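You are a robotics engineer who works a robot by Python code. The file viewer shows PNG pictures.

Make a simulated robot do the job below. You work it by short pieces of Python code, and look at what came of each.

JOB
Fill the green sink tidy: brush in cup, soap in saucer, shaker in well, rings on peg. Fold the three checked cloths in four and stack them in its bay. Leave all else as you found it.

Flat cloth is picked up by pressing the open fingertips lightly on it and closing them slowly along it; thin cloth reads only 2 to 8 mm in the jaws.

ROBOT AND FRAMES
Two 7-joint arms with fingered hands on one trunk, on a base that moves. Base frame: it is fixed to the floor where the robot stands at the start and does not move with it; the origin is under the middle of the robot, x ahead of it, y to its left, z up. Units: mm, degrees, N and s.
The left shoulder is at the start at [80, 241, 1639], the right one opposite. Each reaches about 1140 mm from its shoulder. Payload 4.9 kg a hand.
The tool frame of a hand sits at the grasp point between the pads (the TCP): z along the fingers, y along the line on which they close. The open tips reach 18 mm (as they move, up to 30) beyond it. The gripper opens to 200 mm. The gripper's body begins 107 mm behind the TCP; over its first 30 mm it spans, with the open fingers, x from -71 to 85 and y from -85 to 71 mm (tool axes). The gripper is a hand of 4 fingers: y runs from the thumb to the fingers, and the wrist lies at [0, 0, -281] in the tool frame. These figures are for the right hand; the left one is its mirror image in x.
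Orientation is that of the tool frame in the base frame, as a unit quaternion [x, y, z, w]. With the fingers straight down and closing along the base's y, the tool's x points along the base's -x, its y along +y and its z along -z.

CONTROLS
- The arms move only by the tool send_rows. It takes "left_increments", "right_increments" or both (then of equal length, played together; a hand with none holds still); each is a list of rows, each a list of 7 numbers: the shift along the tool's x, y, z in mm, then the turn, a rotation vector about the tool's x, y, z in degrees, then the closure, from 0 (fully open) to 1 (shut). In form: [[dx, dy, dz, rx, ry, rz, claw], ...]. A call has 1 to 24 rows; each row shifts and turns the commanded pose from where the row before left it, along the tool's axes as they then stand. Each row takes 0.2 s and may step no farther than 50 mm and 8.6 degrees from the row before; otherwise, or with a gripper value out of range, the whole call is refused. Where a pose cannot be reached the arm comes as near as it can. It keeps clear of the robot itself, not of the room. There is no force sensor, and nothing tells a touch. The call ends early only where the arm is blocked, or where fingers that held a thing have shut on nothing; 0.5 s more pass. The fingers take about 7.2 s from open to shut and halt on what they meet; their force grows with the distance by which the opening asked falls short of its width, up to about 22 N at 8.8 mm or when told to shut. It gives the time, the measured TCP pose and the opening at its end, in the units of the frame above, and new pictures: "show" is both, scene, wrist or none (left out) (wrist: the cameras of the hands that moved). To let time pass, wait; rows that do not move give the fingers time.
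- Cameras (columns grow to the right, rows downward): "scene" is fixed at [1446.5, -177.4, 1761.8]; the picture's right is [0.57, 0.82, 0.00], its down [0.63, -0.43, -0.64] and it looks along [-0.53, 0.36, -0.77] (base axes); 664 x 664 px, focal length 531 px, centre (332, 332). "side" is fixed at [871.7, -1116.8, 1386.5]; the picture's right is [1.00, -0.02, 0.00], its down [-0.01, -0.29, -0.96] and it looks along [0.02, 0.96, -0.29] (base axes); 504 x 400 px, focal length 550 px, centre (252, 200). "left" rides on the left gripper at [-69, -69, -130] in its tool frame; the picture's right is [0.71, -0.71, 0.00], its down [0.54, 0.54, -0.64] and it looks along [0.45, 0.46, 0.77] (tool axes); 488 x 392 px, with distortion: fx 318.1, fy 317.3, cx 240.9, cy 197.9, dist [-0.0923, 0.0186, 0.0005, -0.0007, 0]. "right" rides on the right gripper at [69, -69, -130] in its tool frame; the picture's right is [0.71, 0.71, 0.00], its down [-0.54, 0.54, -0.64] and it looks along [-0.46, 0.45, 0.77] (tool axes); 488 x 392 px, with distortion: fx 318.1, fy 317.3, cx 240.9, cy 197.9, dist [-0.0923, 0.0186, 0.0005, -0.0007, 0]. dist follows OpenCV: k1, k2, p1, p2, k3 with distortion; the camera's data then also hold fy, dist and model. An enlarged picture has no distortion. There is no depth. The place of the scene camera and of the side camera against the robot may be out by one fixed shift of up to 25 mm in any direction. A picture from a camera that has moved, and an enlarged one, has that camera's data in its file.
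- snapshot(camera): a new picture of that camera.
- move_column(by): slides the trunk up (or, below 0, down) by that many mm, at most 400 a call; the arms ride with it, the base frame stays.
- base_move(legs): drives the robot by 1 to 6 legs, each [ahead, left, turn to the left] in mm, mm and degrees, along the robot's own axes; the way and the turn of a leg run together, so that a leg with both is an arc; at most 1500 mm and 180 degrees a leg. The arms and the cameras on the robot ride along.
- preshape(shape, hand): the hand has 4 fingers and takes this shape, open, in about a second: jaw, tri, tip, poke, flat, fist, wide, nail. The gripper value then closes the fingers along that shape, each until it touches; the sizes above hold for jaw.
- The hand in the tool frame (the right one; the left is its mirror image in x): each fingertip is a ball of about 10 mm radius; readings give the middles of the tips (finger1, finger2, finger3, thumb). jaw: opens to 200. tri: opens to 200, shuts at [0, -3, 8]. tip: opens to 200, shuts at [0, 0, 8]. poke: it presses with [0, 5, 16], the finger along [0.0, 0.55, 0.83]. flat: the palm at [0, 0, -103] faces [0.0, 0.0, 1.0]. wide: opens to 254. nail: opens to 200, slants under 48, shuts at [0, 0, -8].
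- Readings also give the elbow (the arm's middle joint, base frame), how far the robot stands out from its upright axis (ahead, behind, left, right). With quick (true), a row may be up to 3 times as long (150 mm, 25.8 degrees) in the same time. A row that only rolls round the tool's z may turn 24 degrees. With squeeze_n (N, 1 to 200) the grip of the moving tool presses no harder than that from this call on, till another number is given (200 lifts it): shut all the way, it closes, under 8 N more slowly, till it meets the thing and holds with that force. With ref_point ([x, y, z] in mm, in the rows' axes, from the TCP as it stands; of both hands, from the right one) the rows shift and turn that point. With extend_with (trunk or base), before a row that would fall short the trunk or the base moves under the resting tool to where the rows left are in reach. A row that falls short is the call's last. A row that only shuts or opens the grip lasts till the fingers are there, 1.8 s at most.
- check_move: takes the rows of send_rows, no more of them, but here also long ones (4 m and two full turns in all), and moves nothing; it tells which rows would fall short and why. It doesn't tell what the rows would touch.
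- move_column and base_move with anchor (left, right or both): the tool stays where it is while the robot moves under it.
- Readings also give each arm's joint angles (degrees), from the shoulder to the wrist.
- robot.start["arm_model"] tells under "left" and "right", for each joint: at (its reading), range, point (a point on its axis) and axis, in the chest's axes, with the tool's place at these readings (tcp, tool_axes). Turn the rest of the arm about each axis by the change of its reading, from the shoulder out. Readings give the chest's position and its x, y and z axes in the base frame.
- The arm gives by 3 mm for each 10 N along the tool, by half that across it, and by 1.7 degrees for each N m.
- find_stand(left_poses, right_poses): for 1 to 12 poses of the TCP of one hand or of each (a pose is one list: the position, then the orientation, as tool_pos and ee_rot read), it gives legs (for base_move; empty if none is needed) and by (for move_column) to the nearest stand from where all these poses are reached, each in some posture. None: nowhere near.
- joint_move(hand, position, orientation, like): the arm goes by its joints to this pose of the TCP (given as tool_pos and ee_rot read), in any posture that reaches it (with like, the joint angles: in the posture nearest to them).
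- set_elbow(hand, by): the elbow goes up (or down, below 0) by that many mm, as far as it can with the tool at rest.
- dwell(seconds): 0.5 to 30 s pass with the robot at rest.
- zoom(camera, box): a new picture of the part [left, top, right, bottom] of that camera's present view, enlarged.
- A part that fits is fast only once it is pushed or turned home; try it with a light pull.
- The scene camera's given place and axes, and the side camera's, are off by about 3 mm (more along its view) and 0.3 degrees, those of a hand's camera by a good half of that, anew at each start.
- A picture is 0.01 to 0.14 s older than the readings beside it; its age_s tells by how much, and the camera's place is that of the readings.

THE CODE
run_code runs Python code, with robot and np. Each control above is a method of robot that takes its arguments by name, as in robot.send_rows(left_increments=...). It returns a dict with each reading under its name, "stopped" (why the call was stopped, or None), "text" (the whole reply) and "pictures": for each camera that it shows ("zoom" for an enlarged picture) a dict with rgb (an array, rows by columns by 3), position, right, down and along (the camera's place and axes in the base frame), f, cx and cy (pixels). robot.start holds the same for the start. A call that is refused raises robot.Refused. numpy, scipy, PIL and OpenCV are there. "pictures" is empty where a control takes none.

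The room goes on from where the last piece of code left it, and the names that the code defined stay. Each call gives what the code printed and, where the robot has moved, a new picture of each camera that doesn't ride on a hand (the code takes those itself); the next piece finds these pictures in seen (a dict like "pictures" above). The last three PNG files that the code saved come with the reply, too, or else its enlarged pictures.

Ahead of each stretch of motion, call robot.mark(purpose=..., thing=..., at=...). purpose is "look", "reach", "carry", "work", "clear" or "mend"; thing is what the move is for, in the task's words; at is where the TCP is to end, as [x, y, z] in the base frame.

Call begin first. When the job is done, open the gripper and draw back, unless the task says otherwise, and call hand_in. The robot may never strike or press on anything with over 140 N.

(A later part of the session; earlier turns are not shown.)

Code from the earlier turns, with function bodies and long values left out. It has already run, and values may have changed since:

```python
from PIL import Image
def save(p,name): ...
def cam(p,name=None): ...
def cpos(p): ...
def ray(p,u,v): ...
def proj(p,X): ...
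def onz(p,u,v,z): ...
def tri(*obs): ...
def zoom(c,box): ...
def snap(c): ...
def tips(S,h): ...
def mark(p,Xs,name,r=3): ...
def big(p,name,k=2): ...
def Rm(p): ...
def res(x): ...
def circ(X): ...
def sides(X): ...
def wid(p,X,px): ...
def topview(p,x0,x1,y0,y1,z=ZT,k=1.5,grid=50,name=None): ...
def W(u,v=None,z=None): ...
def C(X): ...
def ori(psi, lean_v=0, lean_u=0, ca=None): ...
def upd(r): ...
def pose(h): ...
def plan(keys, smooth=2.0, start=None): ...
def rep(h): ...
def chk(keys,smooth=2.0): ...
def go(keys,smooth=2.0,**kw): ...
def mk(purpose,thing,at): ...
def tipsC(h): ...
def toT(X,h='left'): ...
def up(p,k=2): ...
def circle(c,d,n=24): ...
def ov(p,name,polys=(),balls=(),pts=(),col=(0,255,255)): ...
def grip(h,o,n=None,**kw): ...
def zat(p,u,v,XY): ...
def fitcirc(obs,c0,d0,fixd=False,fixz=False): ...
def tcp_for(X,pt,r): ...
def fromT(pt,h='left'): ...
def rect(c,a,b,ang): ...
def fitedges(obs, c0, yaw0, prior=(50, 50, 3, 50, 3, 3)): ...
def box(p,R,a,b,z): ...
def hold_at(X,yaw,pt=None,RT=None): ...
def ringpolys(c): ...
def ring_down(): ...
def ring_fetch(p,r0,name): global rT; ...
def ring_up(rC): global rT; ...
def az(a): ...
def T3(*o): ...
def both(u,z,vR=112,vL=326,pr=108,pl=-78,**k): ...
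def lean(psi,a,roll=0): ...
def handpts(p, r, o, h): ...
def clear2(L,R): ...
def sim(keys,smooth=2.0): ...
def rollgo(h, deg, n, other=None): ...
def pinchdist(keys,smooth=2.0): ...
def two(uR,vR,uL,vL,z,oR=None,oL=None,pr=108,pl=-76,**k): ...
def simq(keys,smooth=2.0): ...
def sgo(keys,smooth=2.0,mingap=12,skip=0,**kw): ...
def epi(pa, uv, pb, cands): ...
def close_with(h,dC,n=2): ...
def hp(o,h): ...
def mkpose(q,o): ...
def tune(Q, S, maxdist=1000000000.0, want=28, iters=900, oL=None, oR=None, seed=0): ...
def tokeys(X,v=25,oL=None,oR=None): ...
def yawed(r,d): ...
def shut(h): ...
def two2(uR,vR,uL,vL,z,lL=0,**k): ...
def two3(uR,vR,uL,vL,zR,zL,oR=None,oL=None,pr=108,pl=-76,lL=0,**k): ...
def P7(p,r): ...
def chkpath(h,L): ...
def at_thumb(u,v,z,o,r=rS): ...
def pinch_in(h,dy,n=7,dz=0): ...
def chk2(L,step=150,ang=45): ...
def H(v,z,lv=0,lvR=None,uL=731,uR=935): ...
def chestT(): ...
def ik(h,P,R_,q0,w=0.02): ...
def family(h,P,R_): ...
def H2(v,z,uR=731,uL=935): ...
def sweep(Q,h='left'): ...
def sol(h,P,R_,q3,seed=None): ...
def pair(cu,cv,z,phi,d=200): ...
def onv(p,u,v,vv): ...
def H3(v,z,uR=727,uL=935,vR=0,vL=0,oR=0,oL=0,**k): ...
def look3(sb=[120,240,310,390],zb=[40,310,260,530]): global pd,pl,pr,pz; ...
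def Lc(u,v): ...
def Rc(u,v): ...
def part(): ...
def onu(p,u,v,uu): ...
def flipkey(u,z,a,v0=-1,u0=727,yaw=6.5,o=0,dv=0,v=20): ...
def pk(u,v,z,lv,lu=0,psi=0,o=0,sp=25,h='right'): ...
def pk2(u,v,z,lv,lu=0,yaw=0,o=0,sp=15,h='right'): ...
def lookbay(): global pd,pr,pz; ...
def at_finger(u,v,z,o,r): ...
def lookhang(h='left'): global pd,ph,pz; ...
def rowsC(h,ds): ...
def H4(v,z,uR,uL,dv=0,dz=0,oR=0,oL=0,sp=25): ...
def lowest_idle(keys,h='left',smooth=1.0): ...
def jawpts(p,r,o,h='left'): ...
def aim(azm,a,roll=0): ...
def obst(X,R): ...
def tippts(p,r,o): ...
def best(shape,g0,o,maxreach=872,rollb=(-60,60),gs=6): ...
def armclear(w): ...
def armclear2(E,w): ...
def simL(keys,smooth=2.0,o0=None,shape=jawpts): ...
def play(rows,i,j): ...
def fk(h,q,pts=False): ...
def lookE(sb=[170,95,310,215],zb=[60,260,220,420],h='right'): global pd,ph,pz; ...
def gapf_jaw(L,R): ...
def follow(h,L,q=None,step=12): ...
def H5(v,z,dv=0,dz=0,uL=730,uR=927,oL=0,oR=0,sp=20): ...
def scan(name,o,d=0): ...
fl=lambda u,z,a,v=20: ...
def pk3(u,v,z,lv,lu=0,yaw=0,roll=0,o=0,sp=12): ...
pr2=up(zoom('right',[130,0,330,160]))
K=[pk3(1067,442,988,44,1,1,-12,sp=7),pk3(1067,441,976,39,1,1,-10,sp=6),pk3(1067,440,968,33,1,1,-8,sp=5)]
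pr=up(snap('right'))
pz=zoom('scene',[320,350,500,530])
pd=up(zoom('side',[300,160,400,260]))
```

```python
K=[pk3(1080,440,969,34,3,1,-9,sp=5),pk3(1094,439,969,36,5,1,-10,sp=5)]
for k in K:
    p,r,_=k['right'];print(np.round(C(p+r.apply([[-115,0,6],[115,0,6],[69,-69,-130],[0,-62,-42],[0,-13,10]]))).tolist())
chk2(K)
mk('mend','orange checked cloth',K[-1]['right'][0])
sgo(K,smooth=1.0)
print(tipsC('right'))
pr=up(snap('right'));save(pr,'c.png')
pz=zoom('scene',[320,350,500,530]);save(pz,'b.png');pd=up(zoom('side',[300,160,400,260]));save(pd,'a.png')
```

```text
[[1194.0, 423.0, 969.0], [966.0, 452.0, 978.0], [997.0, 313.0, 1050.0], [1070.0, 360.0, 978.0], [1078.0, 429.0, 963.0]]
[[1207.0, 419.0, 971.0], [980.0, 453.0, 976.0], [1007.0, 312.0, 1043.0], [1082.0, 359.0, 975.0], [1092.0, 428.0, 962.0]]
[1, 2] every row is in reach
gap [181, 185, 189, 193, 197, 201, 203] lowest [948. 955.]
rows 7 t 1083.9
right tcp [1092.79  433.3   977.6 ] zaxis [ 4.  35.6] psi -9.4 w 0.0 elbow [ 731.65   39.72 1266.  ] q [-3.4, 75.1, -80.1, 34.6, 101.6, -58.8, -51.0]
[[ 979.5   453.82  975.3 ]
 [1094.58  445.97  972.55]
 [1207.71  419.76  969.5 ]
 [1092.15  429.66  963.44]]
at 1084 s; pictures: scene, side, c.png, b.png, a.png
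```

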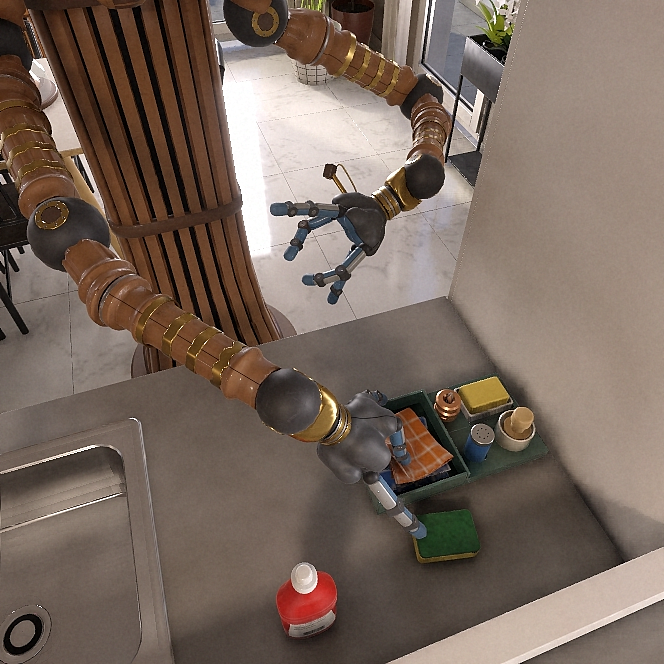

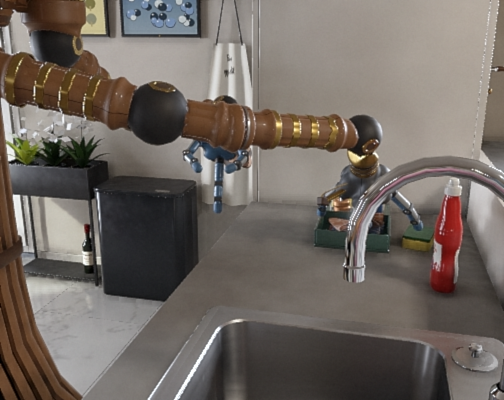

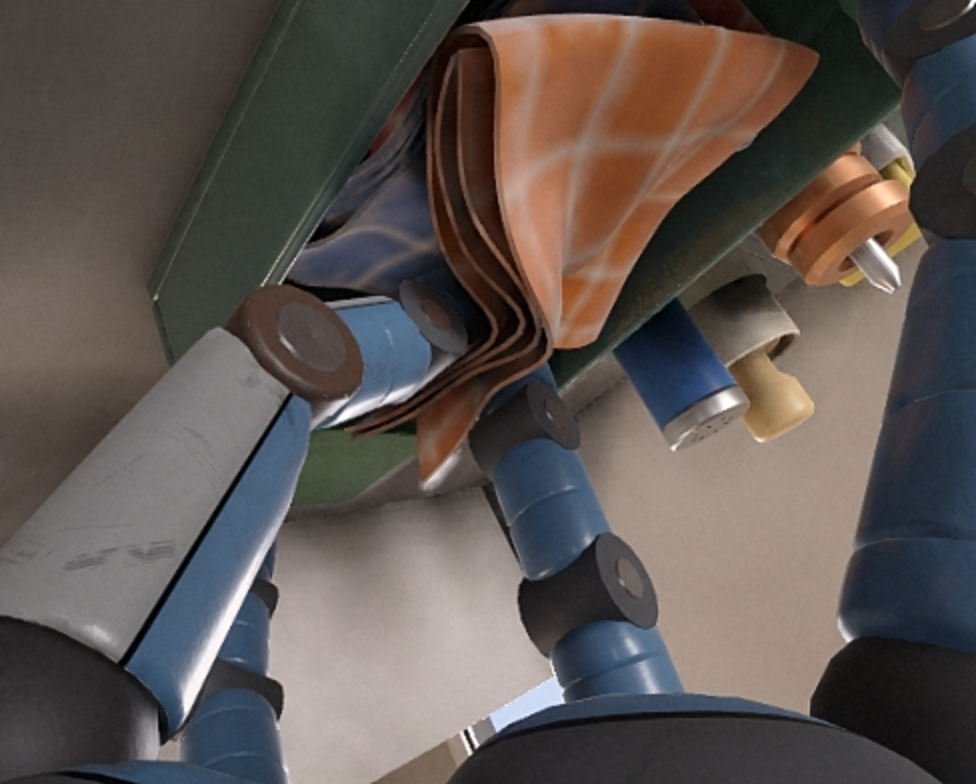

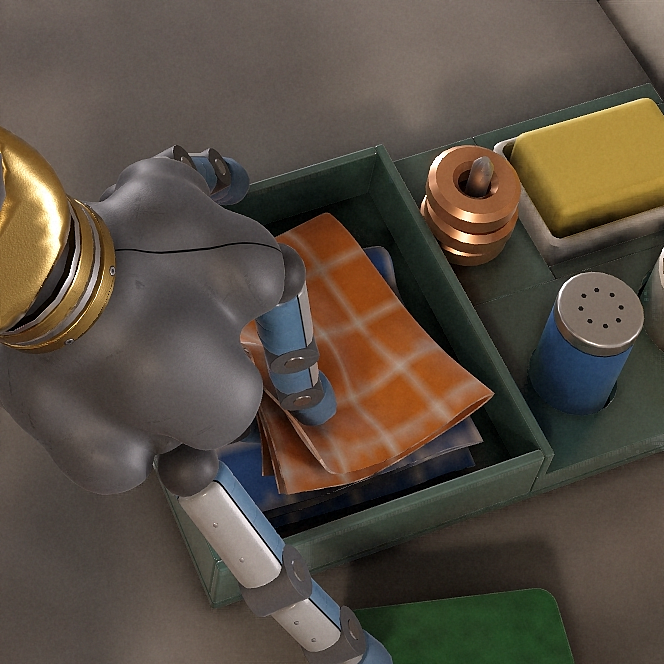

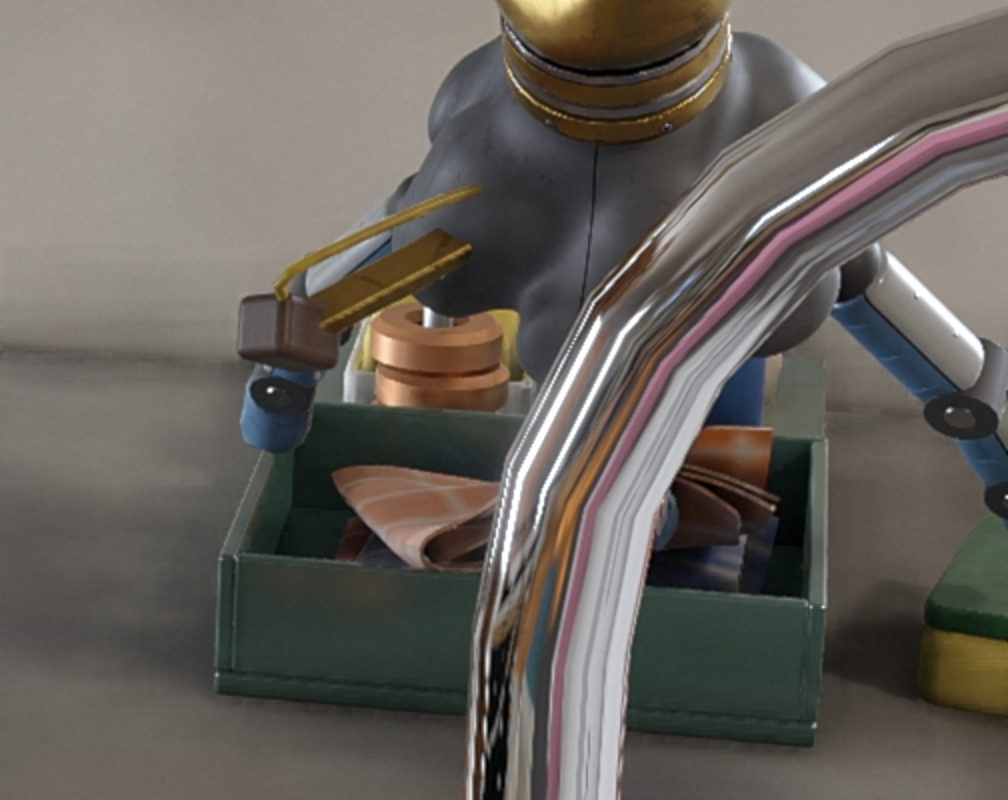

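```python
rr=yawed(ori(-9,33,5),1)
K=[{'right':at_thumb(1092,427,963,26,rr),'n':6},
   {'right':at_thumb(1091,415,970,28,rr),'v':6},
   {'right':at_thumb(1090,402,984,30,rr),'v':8},
   {'right':at_thumb(1085,380,1020,34,rr),'v':16}]
for k in K:
    p,r,_=k['right'];print(np.round(C(p+r.apply([[-115,0,6],[115,0,6],[-145,0,-11],[145,0,-11],[0,-62,-42]]))).tolist())
chk2(K)
mk('clear','orange checked cloth',K[-1]['right'][0])
sgo(K,smooth=1.0)
print(tipsC('right'))
pr=up(snap('right'));save(pr,'c.png')
pz=zoom('scene',[320,350,500,530]);save(pz,'b.png');pd=up(zoom('side',[300,160,400,260]));save(pd,'a.png')
```

```text
[[1208.0, 429.0, 976.0], [981.0, 461.0, 977.0], [1237.0, 415.0, 990.0], [950.0, 455.0, 992.0], [1084.0, 367.0, 983.0]]
[[1208.0, 418.0, 984.0], [980.0, 449.0, 985.0], [1236.0, 404.0, 998.0], [949.0, 444.0, 999.0], [1083.0, 356.0, 990.0]]
[[1207.0, 405.0, 998.0], [979.0, 437.0, 999.0], [1235.0, 392.0, 1013.0], [948.0, 432.0, 1014.0], [1082.0, 344.0, 1005.0]]
[[1202.0, 385.0, 1036.0], [974.0, 417.0, 1036.0], [1230.0, 372.0, 1050.0], [943.0, 412.0, 1051.0], [1077.0, 324.0, 1042.0]]
[1, 2, 3, 4] every row is in reach
gap [203, 169, 169, 169, 169, 169, 168, 166, 164, 161, 157, 153, 146, 141, 138] lowest [948. 952.]
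rows 15 t 1087.3
right tcp [1087.32  396.53 1041.  ] zaxis [ 4.4 33.4] psi -8.0 w 33.5 elbow [ 745.32  -22.88 1298.  ] q [4.9, 79.4, -83.1, 48.8, 99.6, -61.7, -42.6]
[[ 942.1   410.16 1051.29]
 [1091.87  423.1  1049.29]
 [1229.38  370.48 1050.1 ]
 [1084.97  378.45 1018.8 ]]
at 1087 s; pictures: scene, side, c.png, b.png, a.png
```

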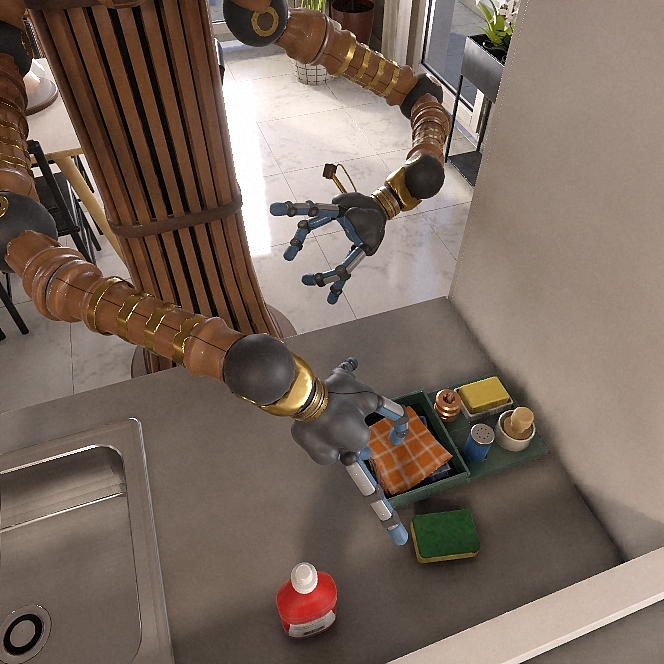

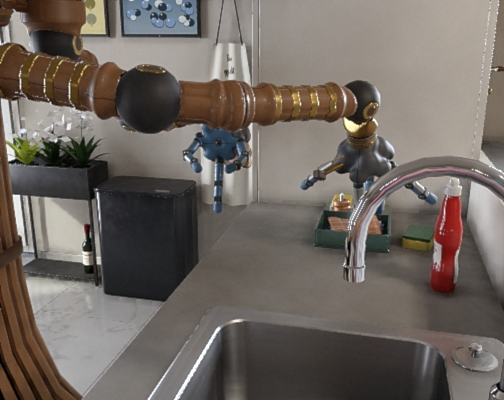

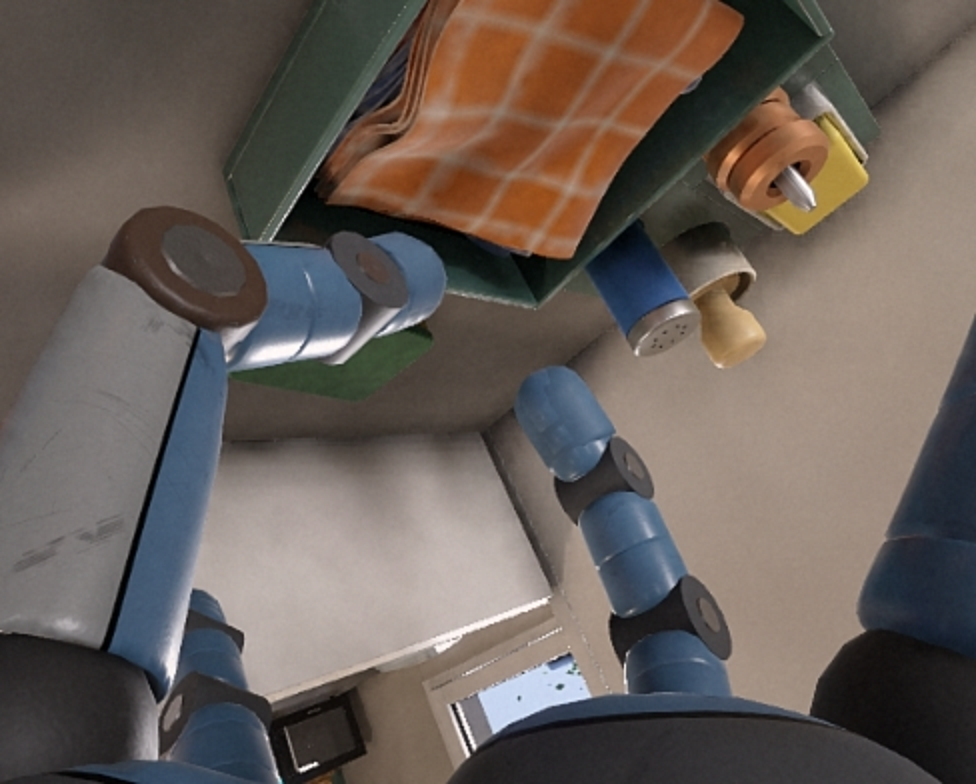

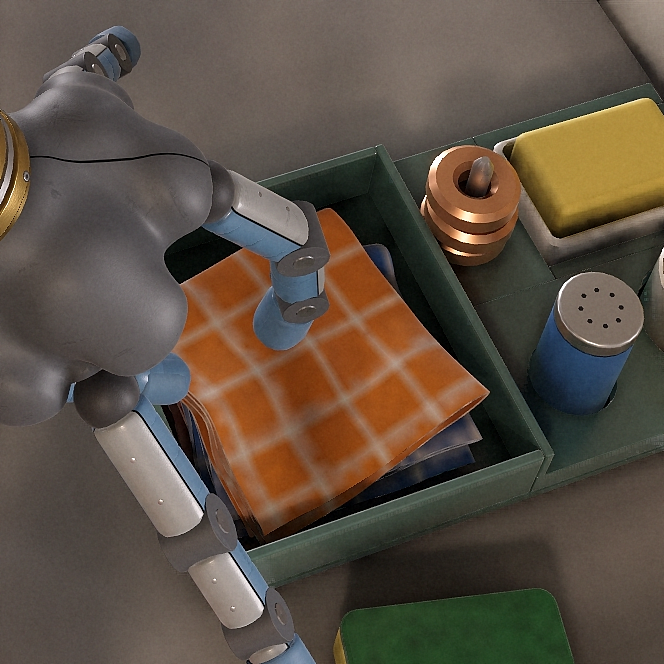

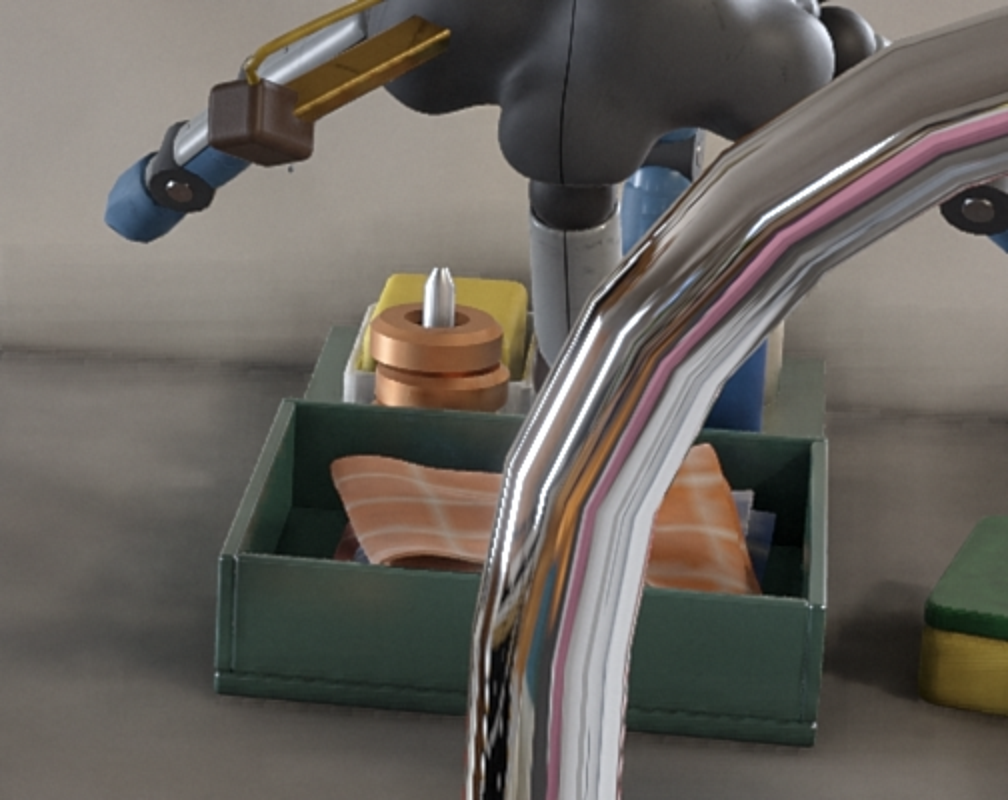

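```python
K=[{'right':(W(1030,330,1095),ori(-4,33,4),50),'v':30},
   {'right':(W(920,150,1130),ori(0,33,2),70),'v':40},
   {'right':(W(800,-40,1140),ori(0,33,0),90),'v':40}]
print(np.round(simq(K).T))
chk2(K)
mk('clear','orange checked cloth',K[-1]['right'][0])
sgo(K,mingap=50)
pz=zoom('scene',[330,350,560,580]);save(pz,'b.png');pz2=zoom('scene',[335,380,475,520]);save(pz2,'c.png');pd=up(zoom('side',[300,170,440,270]));save(pd,'a.png')
```

```text
[[ 135.  125.  118.  115.  118.  125.  142.  165.  184.  204.  224.  235.
   250.  270.  293.  312.  319.]
 [ 948.  948.  948.  948.  948.  948.  948.  948.  948.  948.  948.  948.
   948.  948.  948.  948.  948.]
 [1012. 1022. 1036. 1049. 1060. 1066. 1071. 1076. 1082. 1086. 1088. 1089.
  1090. 1091. 1092. 1093. 1093.]]
[1, 3, 5] every row is in reach
gap [135, 125, 118, 115, 118, 125, 142, 165, 184, 204, 224, 235, 250, 270, 293, 312, 319] lowest [ 948. 1012.]
rows 17 t 1091.6
right tcp [ 799.39  -39.24 1141.8 ] zaxis [ 0.2 32.7] psi -0.2 w 89.3 elbow [ 480.3  -447.95 1310.  ] q [73.6, 81.0, -83.2, 117.8, 107.9, -76.7, -45.4]
at 1092 s; pictures: scene, side, b.png, c.png, a.png
```

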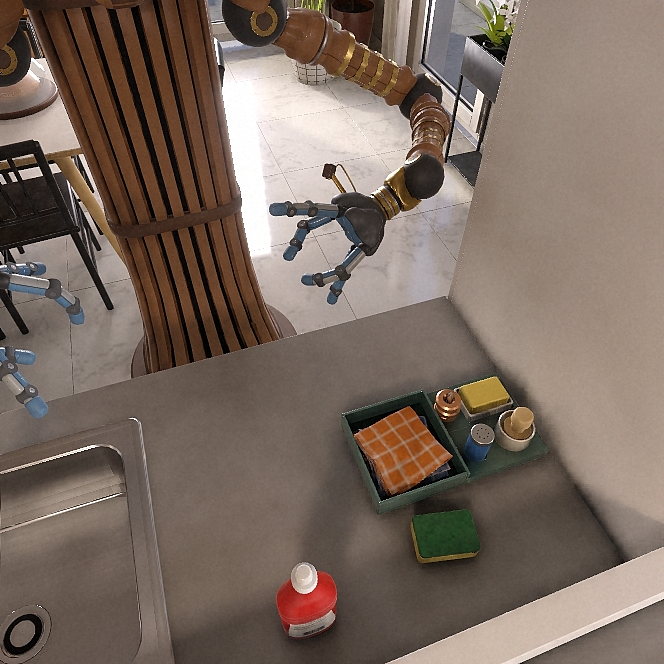

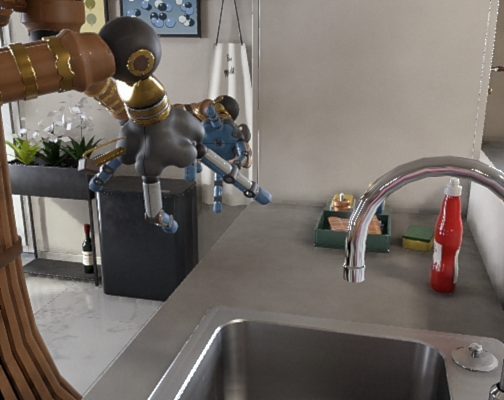

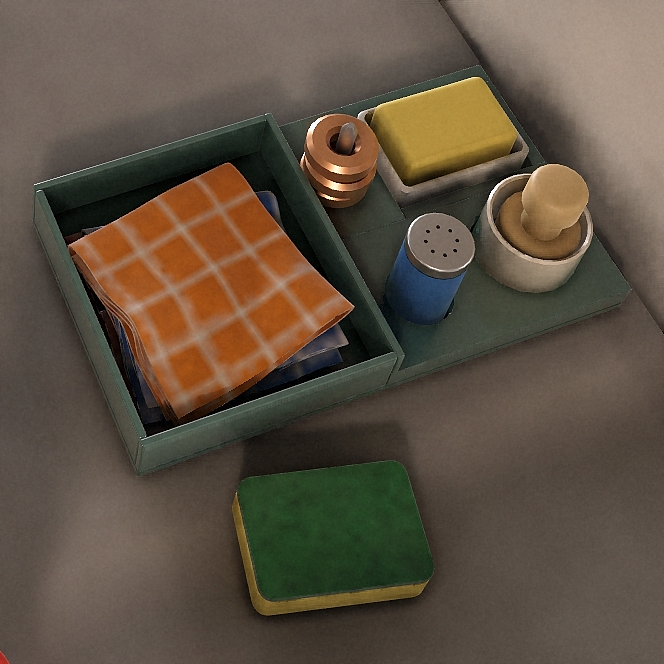

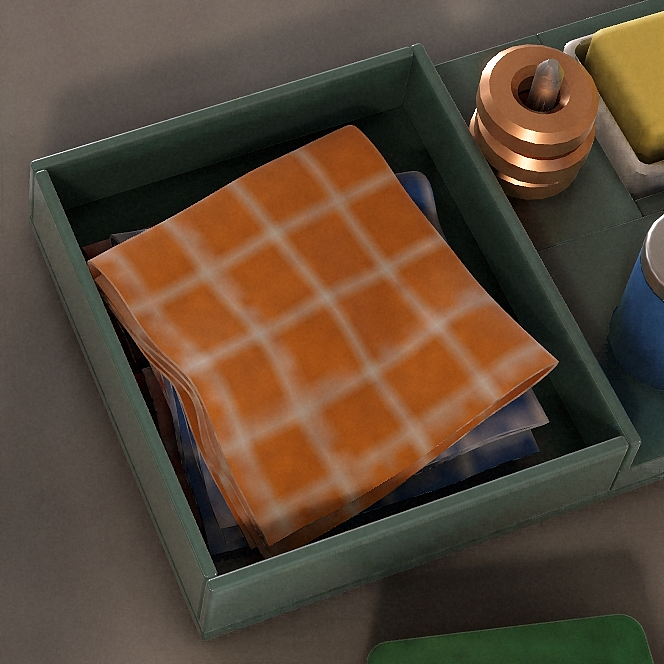

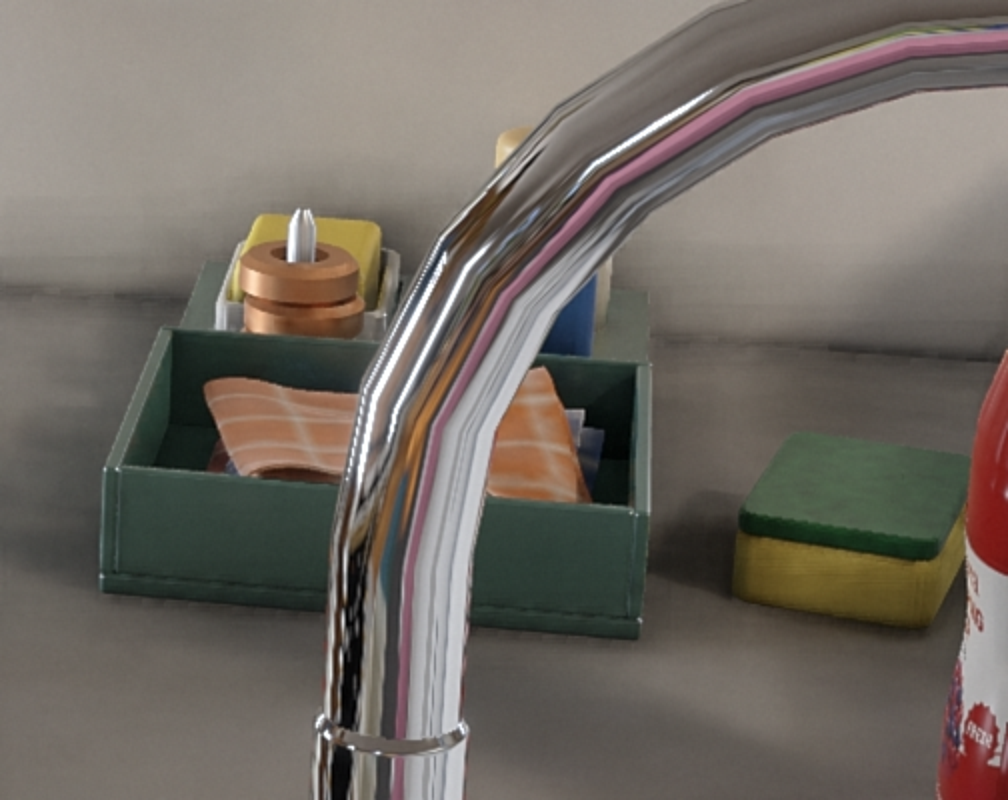

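```python
s0=robot.start['pictures'];a=snap('scene');b=snap('side')
Image.fromarray(np.hstack([s0['scene']['rgb'],a['rgb']])).save('a.png')
Image.fromarray(np.hstack([s0['side']['rgb'],b['rgb']])).resize((1512,600)).save('b.png')
print('centre');T3((pz2,355,126),(pd,206,386));print('far left');T3((pz2,558,362),(pd,544,367))
print([np.round(C(onz(pz2,*q,953))).tolist() for q in [(88,262),(268,545)]])
save(zoom('scene',[425,365,555,495]),'c.png')
```

```text
centre
[991.42 505.25 944.71] [0.3, 0.3]
far left
[1108.64  528.98  954.16] [0.4, 0.4]
[[1017.0, 386.0, 953.0], [1137.0, 406.0, 953.0]]
at 1092 s; pictures: a.png, b.png, c.png
```

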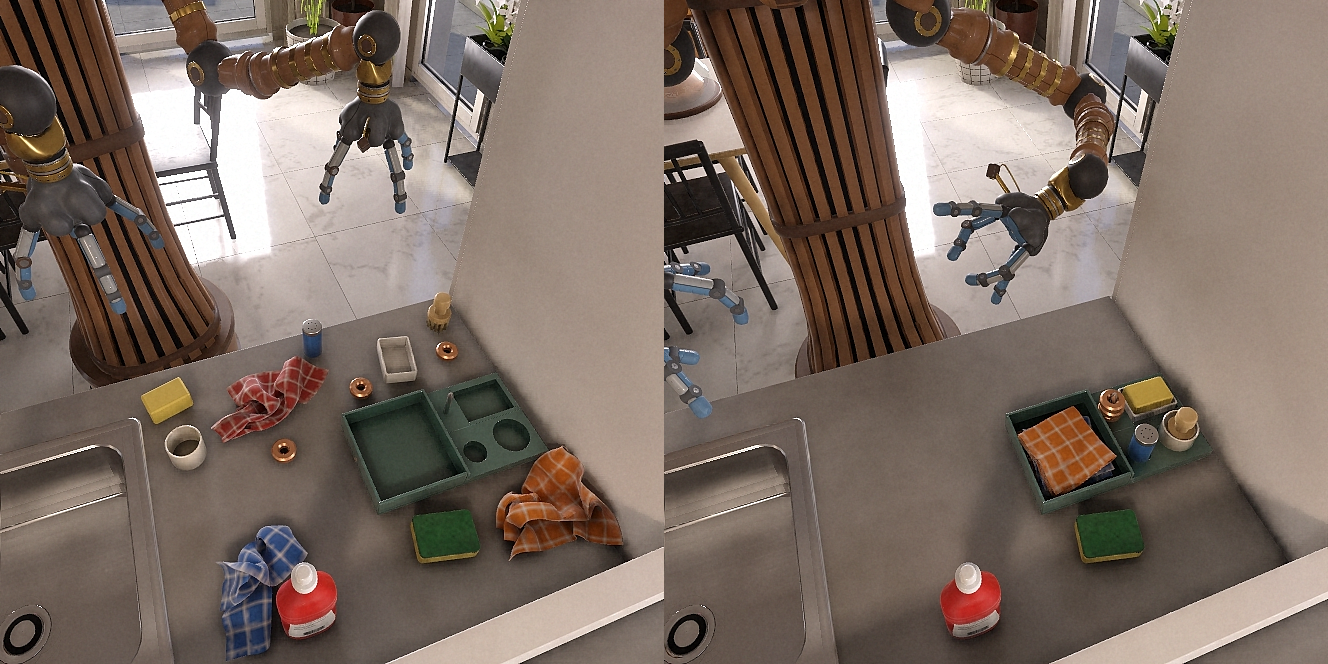

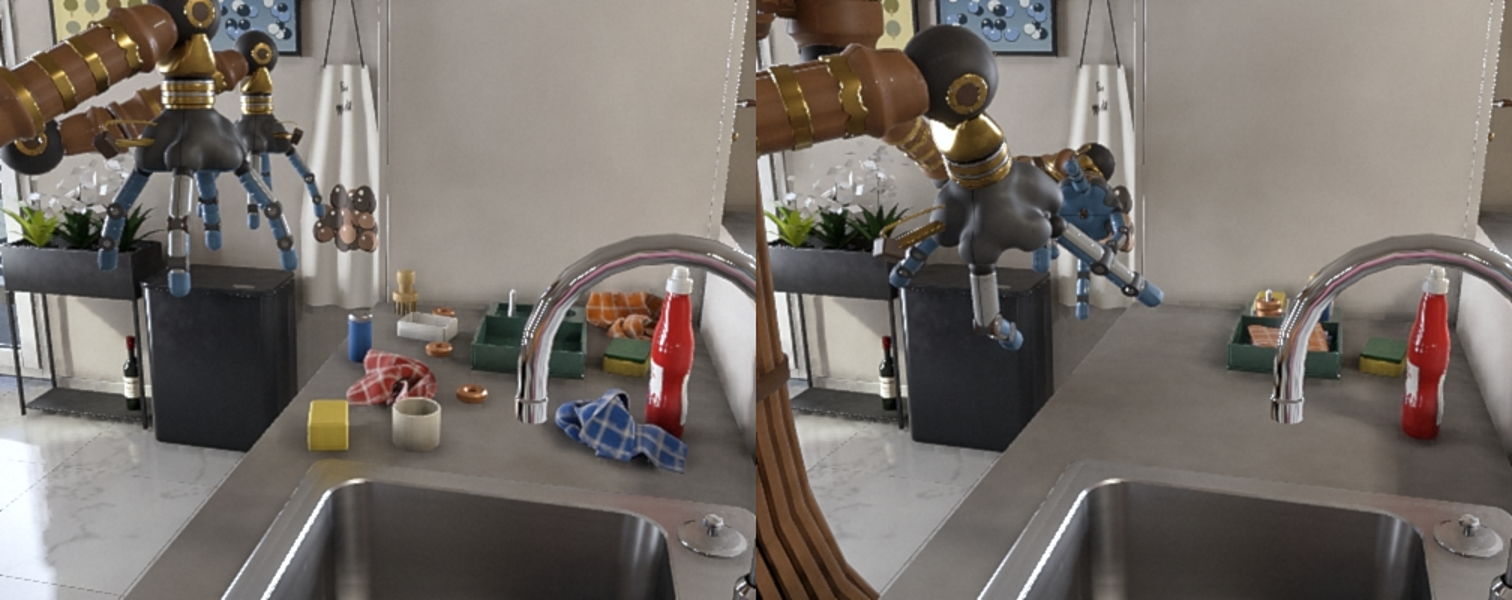

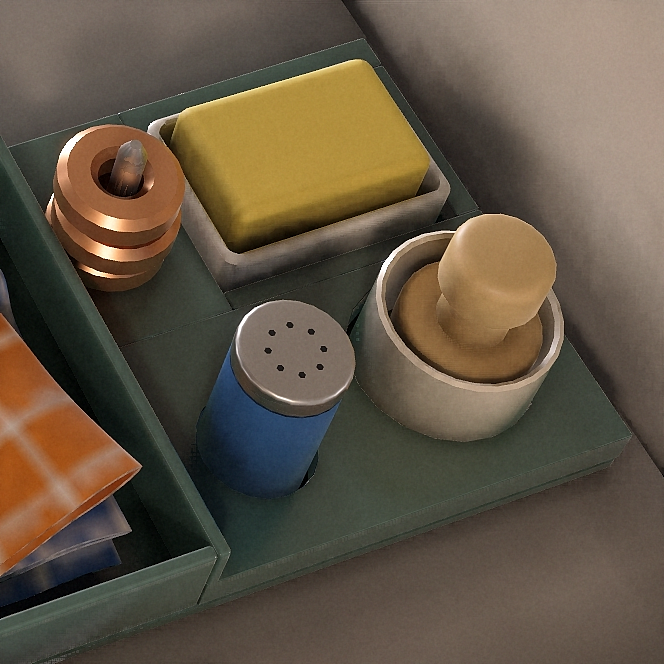

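Request:
hand_in()

```text
Handed in.
```

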